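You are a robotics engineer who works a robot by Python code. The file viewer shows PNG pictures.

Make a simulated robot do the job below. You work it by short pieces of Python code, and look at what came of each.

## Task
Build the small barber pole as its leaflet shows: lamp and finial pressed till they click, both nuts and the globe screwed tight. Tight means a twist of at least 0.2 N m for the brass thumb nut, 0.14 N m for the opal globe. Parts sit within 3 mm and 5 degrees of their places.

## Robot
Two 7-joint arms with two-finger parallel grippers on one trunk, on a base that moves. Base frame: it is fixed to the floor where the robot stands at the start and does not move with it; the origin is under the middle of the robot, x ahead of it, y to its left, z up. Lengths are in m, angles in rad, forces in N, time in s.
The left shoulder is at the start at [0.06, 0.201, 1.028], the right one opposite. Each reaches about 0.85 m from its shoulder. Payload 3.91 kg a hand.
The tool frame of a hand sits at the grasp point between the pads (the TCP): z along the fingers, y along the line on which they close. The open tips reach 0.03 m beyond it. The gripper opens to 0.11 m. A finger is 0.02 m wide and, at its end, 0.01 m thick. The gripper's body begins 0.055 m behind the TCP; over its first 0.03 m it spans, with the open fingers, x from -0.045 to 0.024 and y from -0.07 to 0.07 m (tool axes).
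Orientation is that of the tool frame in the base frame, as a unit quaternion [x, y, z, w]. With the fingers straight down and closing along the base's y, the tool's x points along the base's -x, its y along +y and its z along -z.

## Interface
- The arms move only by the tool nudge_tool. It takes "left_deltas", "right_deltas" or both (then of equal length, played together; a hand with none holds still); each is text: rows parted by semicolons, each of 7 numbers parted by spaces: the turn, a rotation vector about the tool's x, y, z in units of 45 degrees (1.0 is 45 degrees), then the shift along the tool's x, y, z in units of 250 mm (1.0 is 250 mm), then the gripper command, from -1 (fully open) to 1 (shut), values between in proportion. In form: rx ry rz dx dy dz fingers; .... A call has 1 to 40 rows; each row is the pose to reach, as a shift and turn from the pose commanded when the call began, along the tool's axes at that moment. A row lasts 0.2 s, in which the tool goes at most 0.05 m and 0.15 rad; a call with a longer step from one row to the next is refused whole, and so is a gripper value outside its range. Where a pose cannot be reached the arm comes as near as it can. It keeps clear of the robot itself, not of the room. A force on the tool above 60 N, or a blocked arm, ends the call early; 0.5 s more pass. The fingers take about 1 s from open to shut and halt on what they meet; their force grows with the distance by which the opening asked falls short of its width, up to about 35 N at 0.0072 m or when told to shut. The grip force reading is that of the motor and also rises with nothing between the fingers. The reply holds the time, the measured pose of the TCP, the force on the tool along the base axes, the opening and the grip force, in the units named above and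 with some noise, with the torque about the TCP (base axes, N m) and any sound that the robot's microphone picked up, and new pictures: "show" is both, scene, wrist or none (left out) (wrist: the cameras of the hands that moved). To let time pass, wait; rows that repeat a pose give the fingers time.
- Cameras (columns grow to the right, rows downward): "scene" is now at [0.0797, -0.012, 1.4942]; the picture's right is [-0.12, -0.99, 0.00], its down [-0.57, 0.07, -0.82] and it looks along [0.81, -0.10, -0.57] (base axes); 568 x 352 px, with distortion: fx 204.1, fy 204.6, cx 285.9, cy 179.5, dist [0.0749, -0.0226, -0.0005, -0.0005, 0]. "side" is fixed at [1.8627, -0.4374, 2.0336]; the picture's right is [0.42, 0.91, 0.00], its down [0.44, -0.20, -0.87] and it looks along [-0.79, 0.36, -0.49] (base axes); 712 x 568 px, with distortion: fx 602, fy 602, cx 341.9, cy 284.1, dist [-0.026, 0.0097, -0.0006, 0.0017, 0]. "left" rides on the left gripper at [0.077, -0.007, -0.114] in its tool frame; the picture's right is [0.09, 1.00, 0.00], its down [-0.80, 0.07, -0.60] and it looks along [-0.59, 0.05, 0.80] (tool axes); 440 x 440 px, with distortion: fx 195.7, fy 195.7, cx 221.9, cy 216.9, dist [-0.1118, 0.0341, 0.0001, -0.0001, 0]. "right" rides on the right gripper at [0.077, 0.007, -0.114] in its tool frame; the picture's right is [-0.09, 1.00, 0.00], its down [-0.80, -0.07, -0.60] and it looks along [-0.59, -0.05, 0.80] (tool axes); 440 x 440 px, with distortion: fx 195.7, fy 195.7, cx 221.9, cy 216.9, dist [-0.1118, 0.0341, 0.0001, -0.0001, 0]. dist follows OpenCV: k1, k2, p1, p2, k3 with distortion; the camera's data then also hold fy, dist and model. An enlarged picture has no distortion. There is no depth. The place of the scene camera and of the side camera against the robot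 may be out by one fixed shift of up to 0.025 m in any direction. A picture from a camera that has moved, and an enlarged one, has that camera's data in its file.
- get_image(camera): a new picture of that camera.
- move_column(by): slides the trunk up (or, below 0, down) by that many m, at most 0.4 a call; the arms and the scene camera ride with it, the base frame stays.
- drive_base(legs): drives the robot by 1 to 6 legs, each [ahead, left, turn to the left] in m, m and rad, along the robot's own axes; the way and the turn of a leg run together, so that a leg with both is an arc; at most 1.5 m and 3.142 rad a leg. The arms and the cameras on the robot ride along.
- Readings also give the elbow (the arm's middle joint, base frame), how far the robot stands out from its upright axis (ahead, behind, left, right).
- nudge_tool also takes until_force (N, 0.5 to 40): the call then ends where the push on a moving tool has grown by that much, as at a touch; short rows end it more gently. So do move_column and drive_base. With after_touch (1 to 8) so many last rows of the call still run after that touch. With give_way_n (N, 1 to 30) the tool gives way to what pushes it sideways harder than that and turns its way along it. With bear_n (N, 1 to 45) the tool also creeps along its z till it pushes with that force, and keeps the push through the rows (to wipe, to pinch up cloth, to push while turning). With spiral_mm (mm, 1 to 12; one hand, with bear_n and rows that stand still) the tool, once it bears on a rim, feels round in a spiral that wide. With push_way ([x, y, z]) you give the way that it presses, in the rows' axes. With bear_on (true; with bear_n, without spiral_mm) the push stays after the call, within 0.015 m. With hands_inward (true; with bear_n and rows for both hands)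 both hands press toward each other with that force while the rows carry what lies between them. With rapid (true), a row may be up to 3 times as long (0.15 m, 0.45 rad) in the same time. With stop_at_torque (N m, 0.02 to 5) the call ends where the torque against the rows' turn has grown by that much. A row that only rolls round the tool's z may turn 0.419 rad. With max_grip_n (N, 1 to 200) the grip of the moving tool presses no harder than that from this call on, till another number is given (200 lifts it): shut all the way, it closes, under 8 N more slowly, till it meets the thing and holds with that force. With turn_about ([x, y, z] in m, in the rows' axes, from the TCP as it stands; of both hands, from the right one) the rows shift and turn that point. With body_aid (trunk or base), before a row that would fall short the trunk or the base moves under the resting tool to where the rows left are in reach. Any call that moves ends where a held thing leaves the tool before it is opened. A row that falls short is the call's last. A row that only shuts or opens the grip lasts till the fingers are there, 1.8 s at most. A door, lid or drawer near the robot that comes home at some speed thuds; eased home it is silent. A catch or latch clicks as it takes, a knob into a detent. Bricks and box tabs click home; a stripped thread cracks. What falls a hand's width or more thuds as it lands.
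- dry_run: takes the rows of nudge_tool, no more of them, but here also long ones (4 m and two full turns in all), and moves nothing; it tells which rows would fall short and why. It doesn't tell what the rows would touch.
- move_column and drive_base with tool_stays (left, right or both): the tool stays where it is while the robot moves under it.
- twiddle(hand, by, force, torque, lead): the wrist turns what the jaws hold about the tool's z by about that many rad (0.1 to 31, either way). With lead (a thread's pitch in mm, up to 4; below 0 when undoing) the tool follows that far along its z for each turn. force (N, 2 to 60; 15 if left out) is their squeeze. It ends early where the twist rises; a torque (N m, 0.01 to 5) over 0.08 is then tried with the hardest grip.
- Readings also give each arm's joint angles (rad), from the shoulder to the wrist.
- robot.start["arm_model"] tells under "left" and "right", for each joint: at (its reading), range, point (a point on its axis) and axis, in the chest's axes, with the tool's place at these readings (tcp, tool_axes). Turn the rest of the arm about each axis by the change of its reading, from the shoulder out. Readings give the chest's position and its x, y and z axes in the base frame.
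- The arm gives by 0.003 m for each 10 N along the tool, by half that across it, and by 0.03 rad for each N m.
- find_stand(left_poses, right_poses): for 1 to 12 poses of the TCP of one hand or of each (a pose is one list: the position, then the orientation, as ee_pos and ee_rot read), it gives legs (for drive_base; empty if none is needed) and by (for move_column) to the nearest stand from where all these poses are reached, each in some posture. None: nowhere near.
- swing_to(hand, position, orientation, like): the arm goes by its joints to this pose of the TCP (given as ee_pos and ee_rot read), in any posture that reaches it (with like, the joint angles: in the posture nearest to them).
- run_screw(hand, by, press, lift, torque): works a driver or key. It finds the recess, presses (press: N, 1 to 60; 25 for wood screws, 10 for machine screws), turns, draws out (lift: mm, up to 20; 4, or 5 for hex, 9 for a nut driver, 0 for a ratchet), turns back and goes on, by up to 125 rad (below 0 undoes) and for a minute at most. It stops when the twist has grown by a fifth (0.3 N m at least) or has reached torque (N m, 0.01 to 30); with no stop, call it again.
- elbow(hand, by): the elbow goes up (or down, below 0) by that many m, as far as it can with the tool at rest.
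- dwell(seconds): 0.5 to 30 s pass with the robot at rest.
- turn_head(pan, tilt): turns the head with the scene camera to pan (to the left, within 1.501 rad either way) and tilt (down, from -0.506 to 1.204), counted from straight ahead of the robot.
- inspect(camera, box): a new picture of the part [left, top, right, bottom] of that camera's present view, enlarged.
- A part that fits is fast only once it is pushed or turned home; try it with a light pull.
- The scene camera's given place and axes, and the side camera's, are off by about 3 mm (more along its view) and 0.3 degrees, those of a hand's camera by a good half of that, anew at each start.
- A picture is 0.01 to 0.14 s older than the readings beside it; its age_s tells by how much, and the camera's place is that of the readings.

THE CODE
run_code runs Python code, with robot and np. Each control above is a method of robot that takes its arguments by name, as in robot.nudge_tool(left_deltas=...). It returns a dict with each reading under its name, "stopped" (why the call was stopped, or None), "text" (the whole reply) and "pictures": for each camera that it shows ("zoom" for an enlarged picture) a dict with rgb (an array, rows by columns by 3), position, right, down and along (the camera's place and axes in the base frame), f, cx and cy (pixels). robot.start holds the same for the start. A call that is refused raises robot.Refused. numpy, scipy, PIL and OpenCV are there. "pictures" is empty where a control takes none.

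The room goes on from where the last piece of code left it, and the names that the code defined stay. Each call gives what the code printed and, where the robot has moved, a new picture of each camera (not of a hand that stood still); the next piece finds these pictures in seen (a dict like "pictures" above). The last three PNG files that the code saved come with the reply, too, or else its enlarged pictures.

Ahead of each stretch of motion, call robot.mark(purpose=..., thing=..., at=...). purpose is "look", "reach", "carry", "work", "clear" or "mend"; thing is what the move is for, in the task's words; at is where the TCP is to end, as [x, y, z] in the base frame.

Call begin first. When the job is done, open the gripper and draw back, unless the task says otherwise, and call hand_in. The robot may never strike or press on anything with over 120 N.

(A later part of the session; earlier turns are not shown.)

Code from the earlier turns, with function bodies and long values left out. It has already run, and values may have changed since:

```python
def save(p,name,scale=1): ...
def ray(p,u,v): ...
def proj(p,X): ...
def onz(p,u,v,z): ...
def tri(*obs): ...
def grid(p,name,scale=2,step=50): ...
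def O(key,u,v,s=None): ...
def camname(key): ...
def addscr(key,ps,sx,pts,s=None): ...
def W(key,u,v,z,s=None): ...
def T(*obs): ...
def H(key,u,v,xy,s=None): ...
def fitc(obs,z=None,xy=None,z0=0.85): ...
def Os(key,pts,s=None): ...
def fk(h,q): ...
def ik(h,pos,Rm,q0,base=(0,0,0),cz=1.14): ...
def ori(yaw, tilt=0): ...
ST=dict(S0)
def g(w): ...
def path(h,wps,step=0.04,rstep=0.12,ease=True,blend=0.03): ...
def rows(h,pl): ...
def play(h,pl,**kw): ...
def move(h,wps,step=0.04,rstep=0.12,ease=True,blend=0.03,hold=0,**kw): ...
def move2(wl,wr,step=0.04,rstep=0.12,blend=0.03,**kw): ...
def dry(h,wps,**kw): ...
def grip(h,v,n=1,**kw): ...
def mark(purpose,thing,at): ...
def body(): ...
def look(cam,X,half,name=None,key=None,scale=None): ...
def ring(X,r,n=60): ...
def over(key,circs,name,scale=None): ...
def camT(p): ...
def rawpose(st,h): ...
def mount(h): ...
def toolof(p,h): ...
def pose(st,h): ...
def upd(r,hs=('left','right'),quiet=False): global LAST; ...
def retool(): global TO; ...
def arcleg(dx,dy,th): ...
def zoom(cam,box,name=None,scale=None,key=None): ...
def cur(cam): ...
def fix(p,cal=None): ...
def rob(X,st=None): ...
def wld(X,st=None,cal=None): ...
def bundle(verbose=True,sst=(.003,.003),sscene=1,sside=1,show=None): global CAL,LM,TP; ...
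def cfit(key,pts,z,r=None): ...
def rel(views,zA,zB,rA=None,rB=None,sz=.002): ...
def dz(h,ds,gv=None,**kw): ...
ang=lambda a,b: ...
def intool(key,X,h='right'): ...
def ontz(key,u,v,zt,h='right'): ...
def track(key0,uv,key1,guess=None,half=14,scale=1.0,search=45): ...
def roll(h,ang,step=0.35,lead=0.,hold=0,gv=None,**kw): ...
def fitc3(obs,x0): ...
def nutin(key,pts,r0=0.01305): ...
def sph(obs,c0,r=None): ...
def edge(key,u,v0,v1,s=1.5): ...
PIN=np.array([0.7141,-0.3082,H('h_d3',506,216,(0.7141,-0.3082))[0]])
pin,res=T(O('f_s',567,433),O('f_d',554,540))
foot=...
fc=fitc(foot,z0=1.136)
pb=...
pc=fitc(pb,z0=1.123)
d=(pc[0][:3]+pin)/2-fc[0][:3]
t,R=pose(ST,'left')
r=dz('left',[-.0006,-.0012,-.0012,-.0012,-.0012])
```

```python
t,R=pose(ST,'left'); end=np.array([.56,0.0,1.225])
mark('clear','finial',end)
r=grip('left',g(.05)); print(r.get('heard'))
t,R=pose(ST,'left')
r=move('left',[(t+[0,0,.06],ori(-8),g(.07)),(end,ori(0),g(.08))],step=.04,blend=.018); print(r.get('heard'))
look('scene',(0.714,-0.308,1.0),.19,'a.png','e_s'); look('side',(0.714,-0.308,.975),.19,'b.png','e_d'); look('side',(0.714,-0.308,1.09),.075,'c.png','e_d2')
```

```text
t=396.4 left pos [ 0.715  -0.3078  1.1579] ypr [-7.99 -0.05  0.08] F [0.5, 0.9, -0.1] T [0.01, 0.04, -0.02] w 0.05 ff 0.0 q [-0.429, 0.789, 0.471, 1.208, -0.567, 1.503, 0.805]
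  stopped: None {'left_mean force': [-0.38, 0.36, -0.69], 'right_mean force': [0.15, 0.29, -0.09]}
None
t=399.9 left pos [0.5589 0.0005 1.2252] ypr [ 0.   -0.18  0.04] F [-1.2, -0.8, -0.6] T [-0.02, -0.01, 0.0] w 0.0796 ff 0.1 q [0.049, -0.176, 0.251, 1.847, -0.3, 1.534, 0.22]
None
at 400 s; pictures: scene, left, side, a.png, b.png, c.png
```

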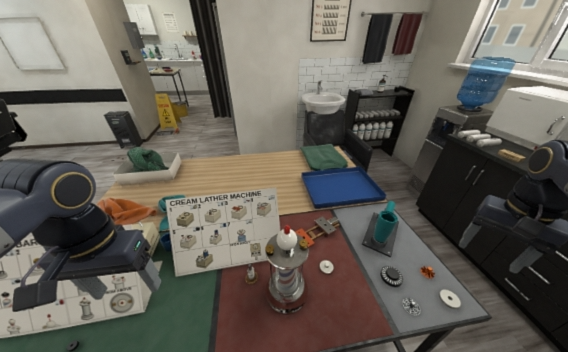

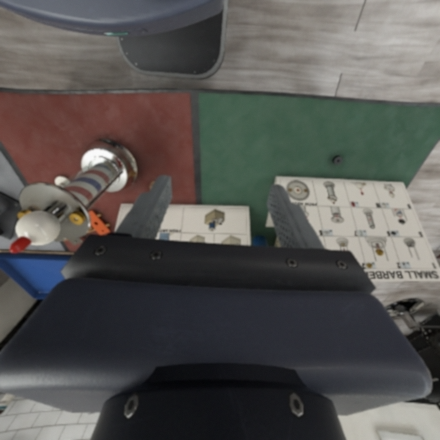

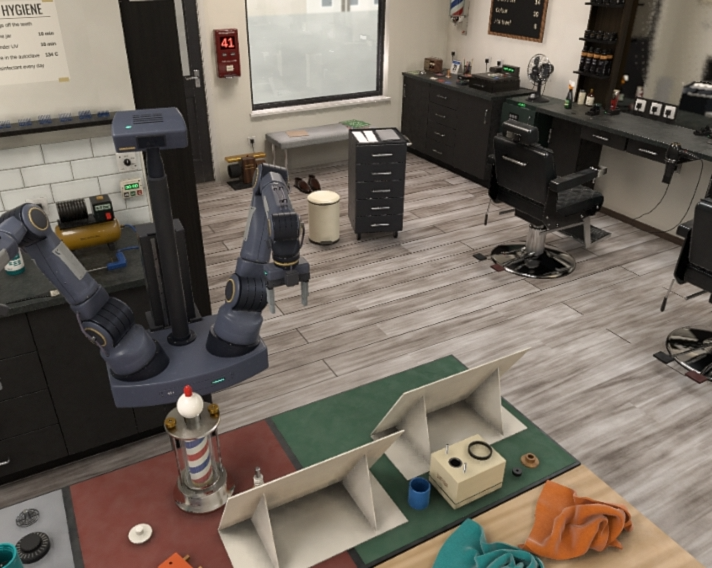

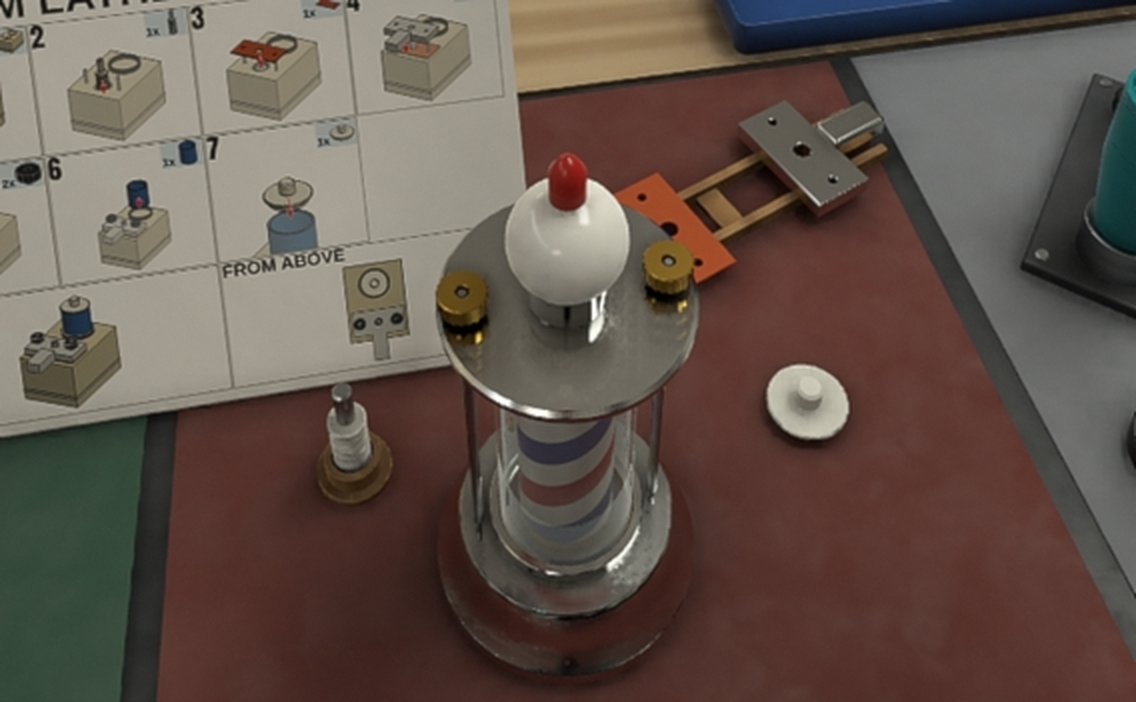

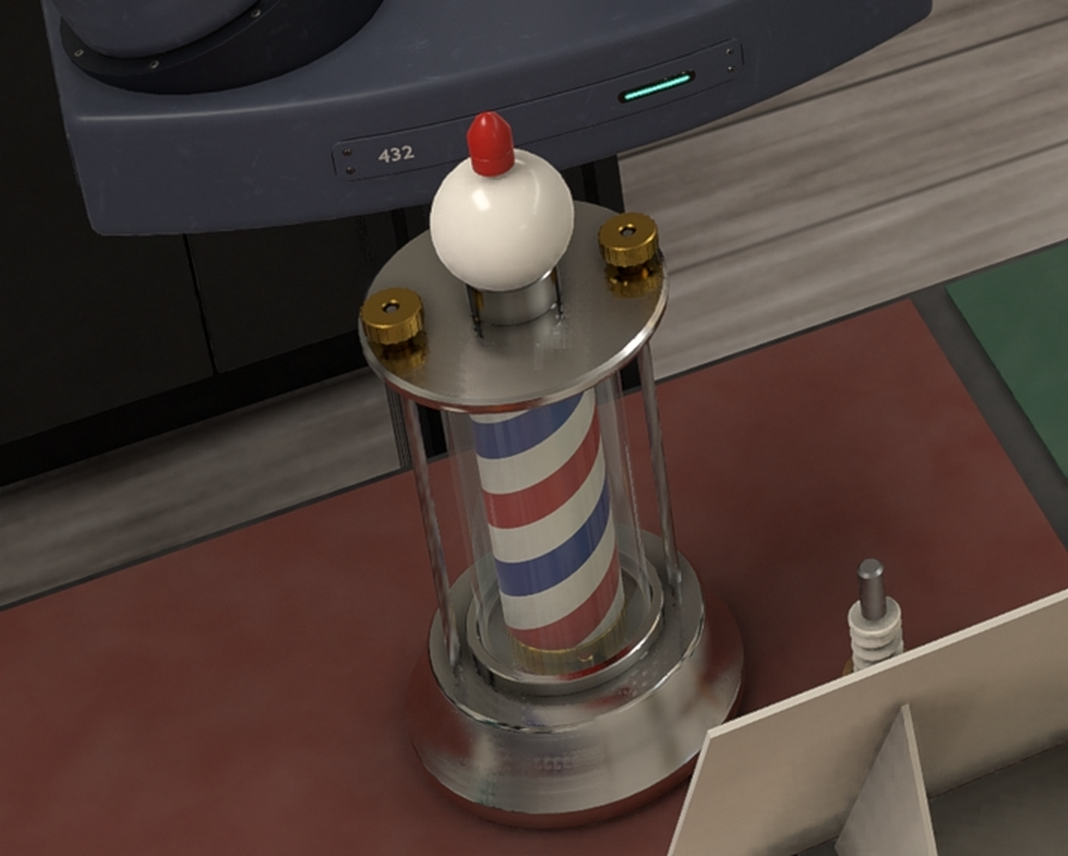

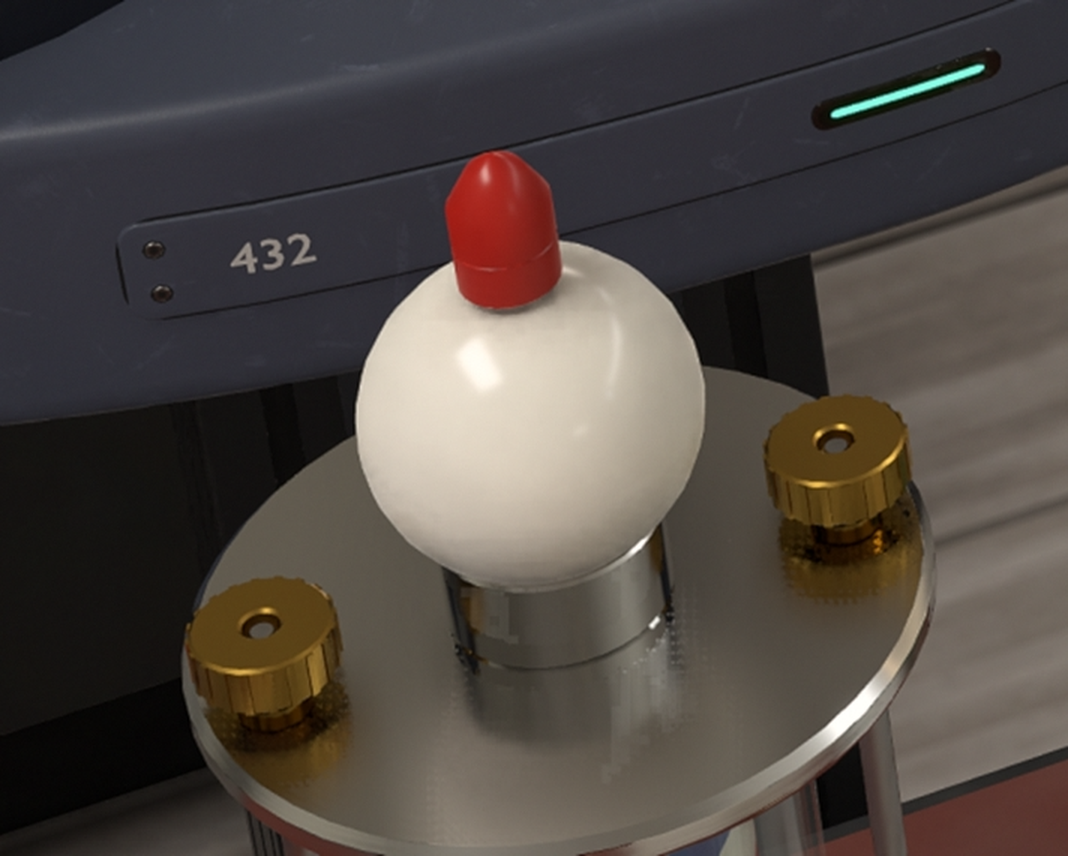

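```python
from PIL import Image
a=robot.start['pictures']['side']['rgb']; b=cur('side')['rgb']
Image.fromarray(np.vstack([a[300:],b[300:]])).resize((1424,1072),Image.LANCZOS).save('a.png')
z=robot.inspect(camera='left',box=[265,150,440,300])['pictures']['zoom']['rgb']
Image.fromarray(z[::-1,::-1].copy()).resize((z.shape[1]*2,z.shape[0]*2),Image.LANCZOS).save('b.png')
z=robot.inspect(camera='left',box=[322,145,352,175])['pictures']['zoom']['rgb']
Image.fromarray(z[::-1,::-1].copy()).save('c.png')
print('finial tip',T(O('e_s',567,156),O('e_d2',495,153)))
print('nuts',T(O('e_s',461,290),O('e_d2',834,438)),T(O('e_s',668,260),O('e_d2',259,623)))
```

```text
finial tip (array([ 0.7146, -0.3077,  1.1516]), array([0.0003, 0.0003]))
nuts (array([ 0.7114, -0.2559,  1.067 ]), array([0.0002, 0.0002])) (array([ 0.7171, -0.3596,  1.0667]), array([0.0002, 0.0002]))
at 400 s; pictures: a.png, b.png, c.png
```

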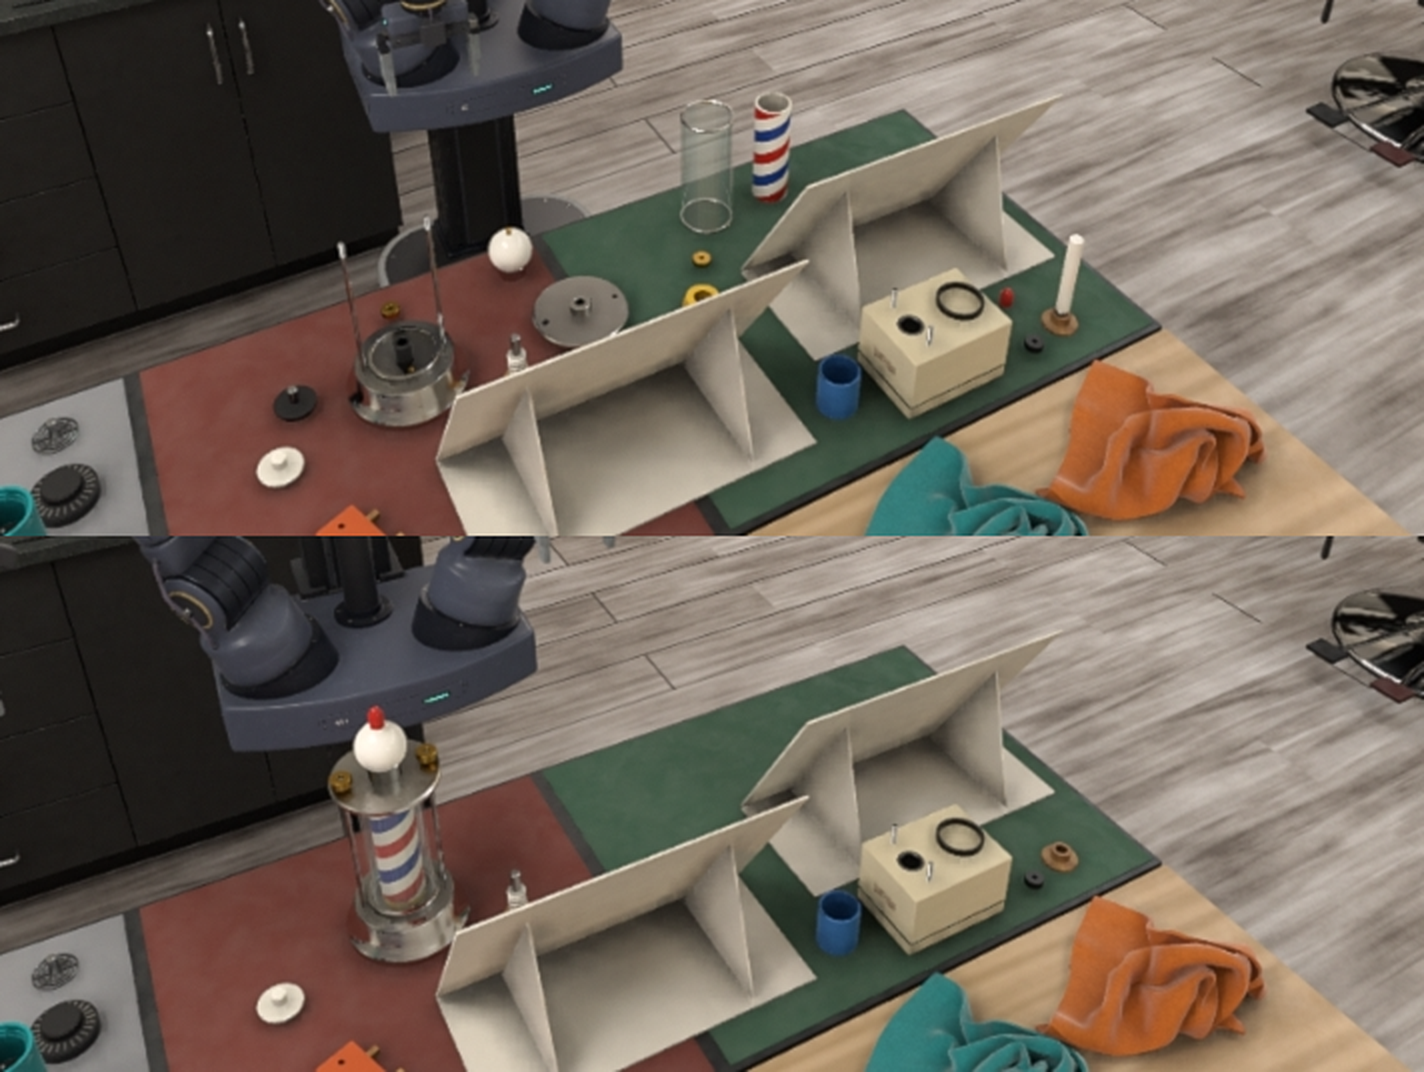

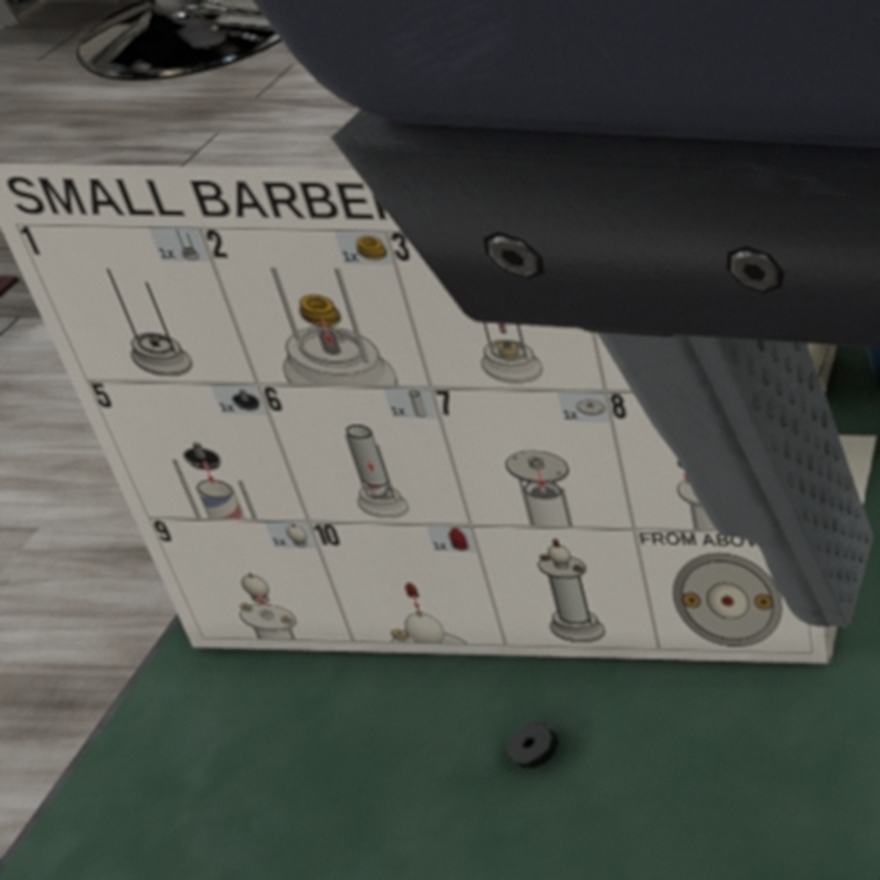

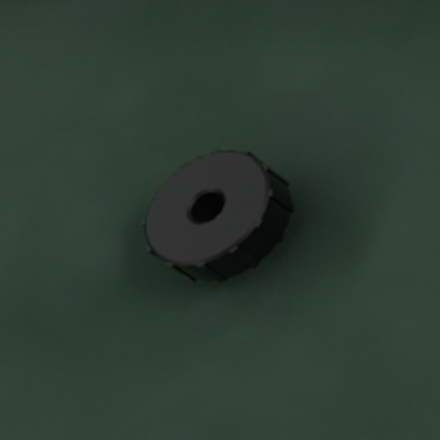

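Request:
hand_in()

```text
Handed in.
```

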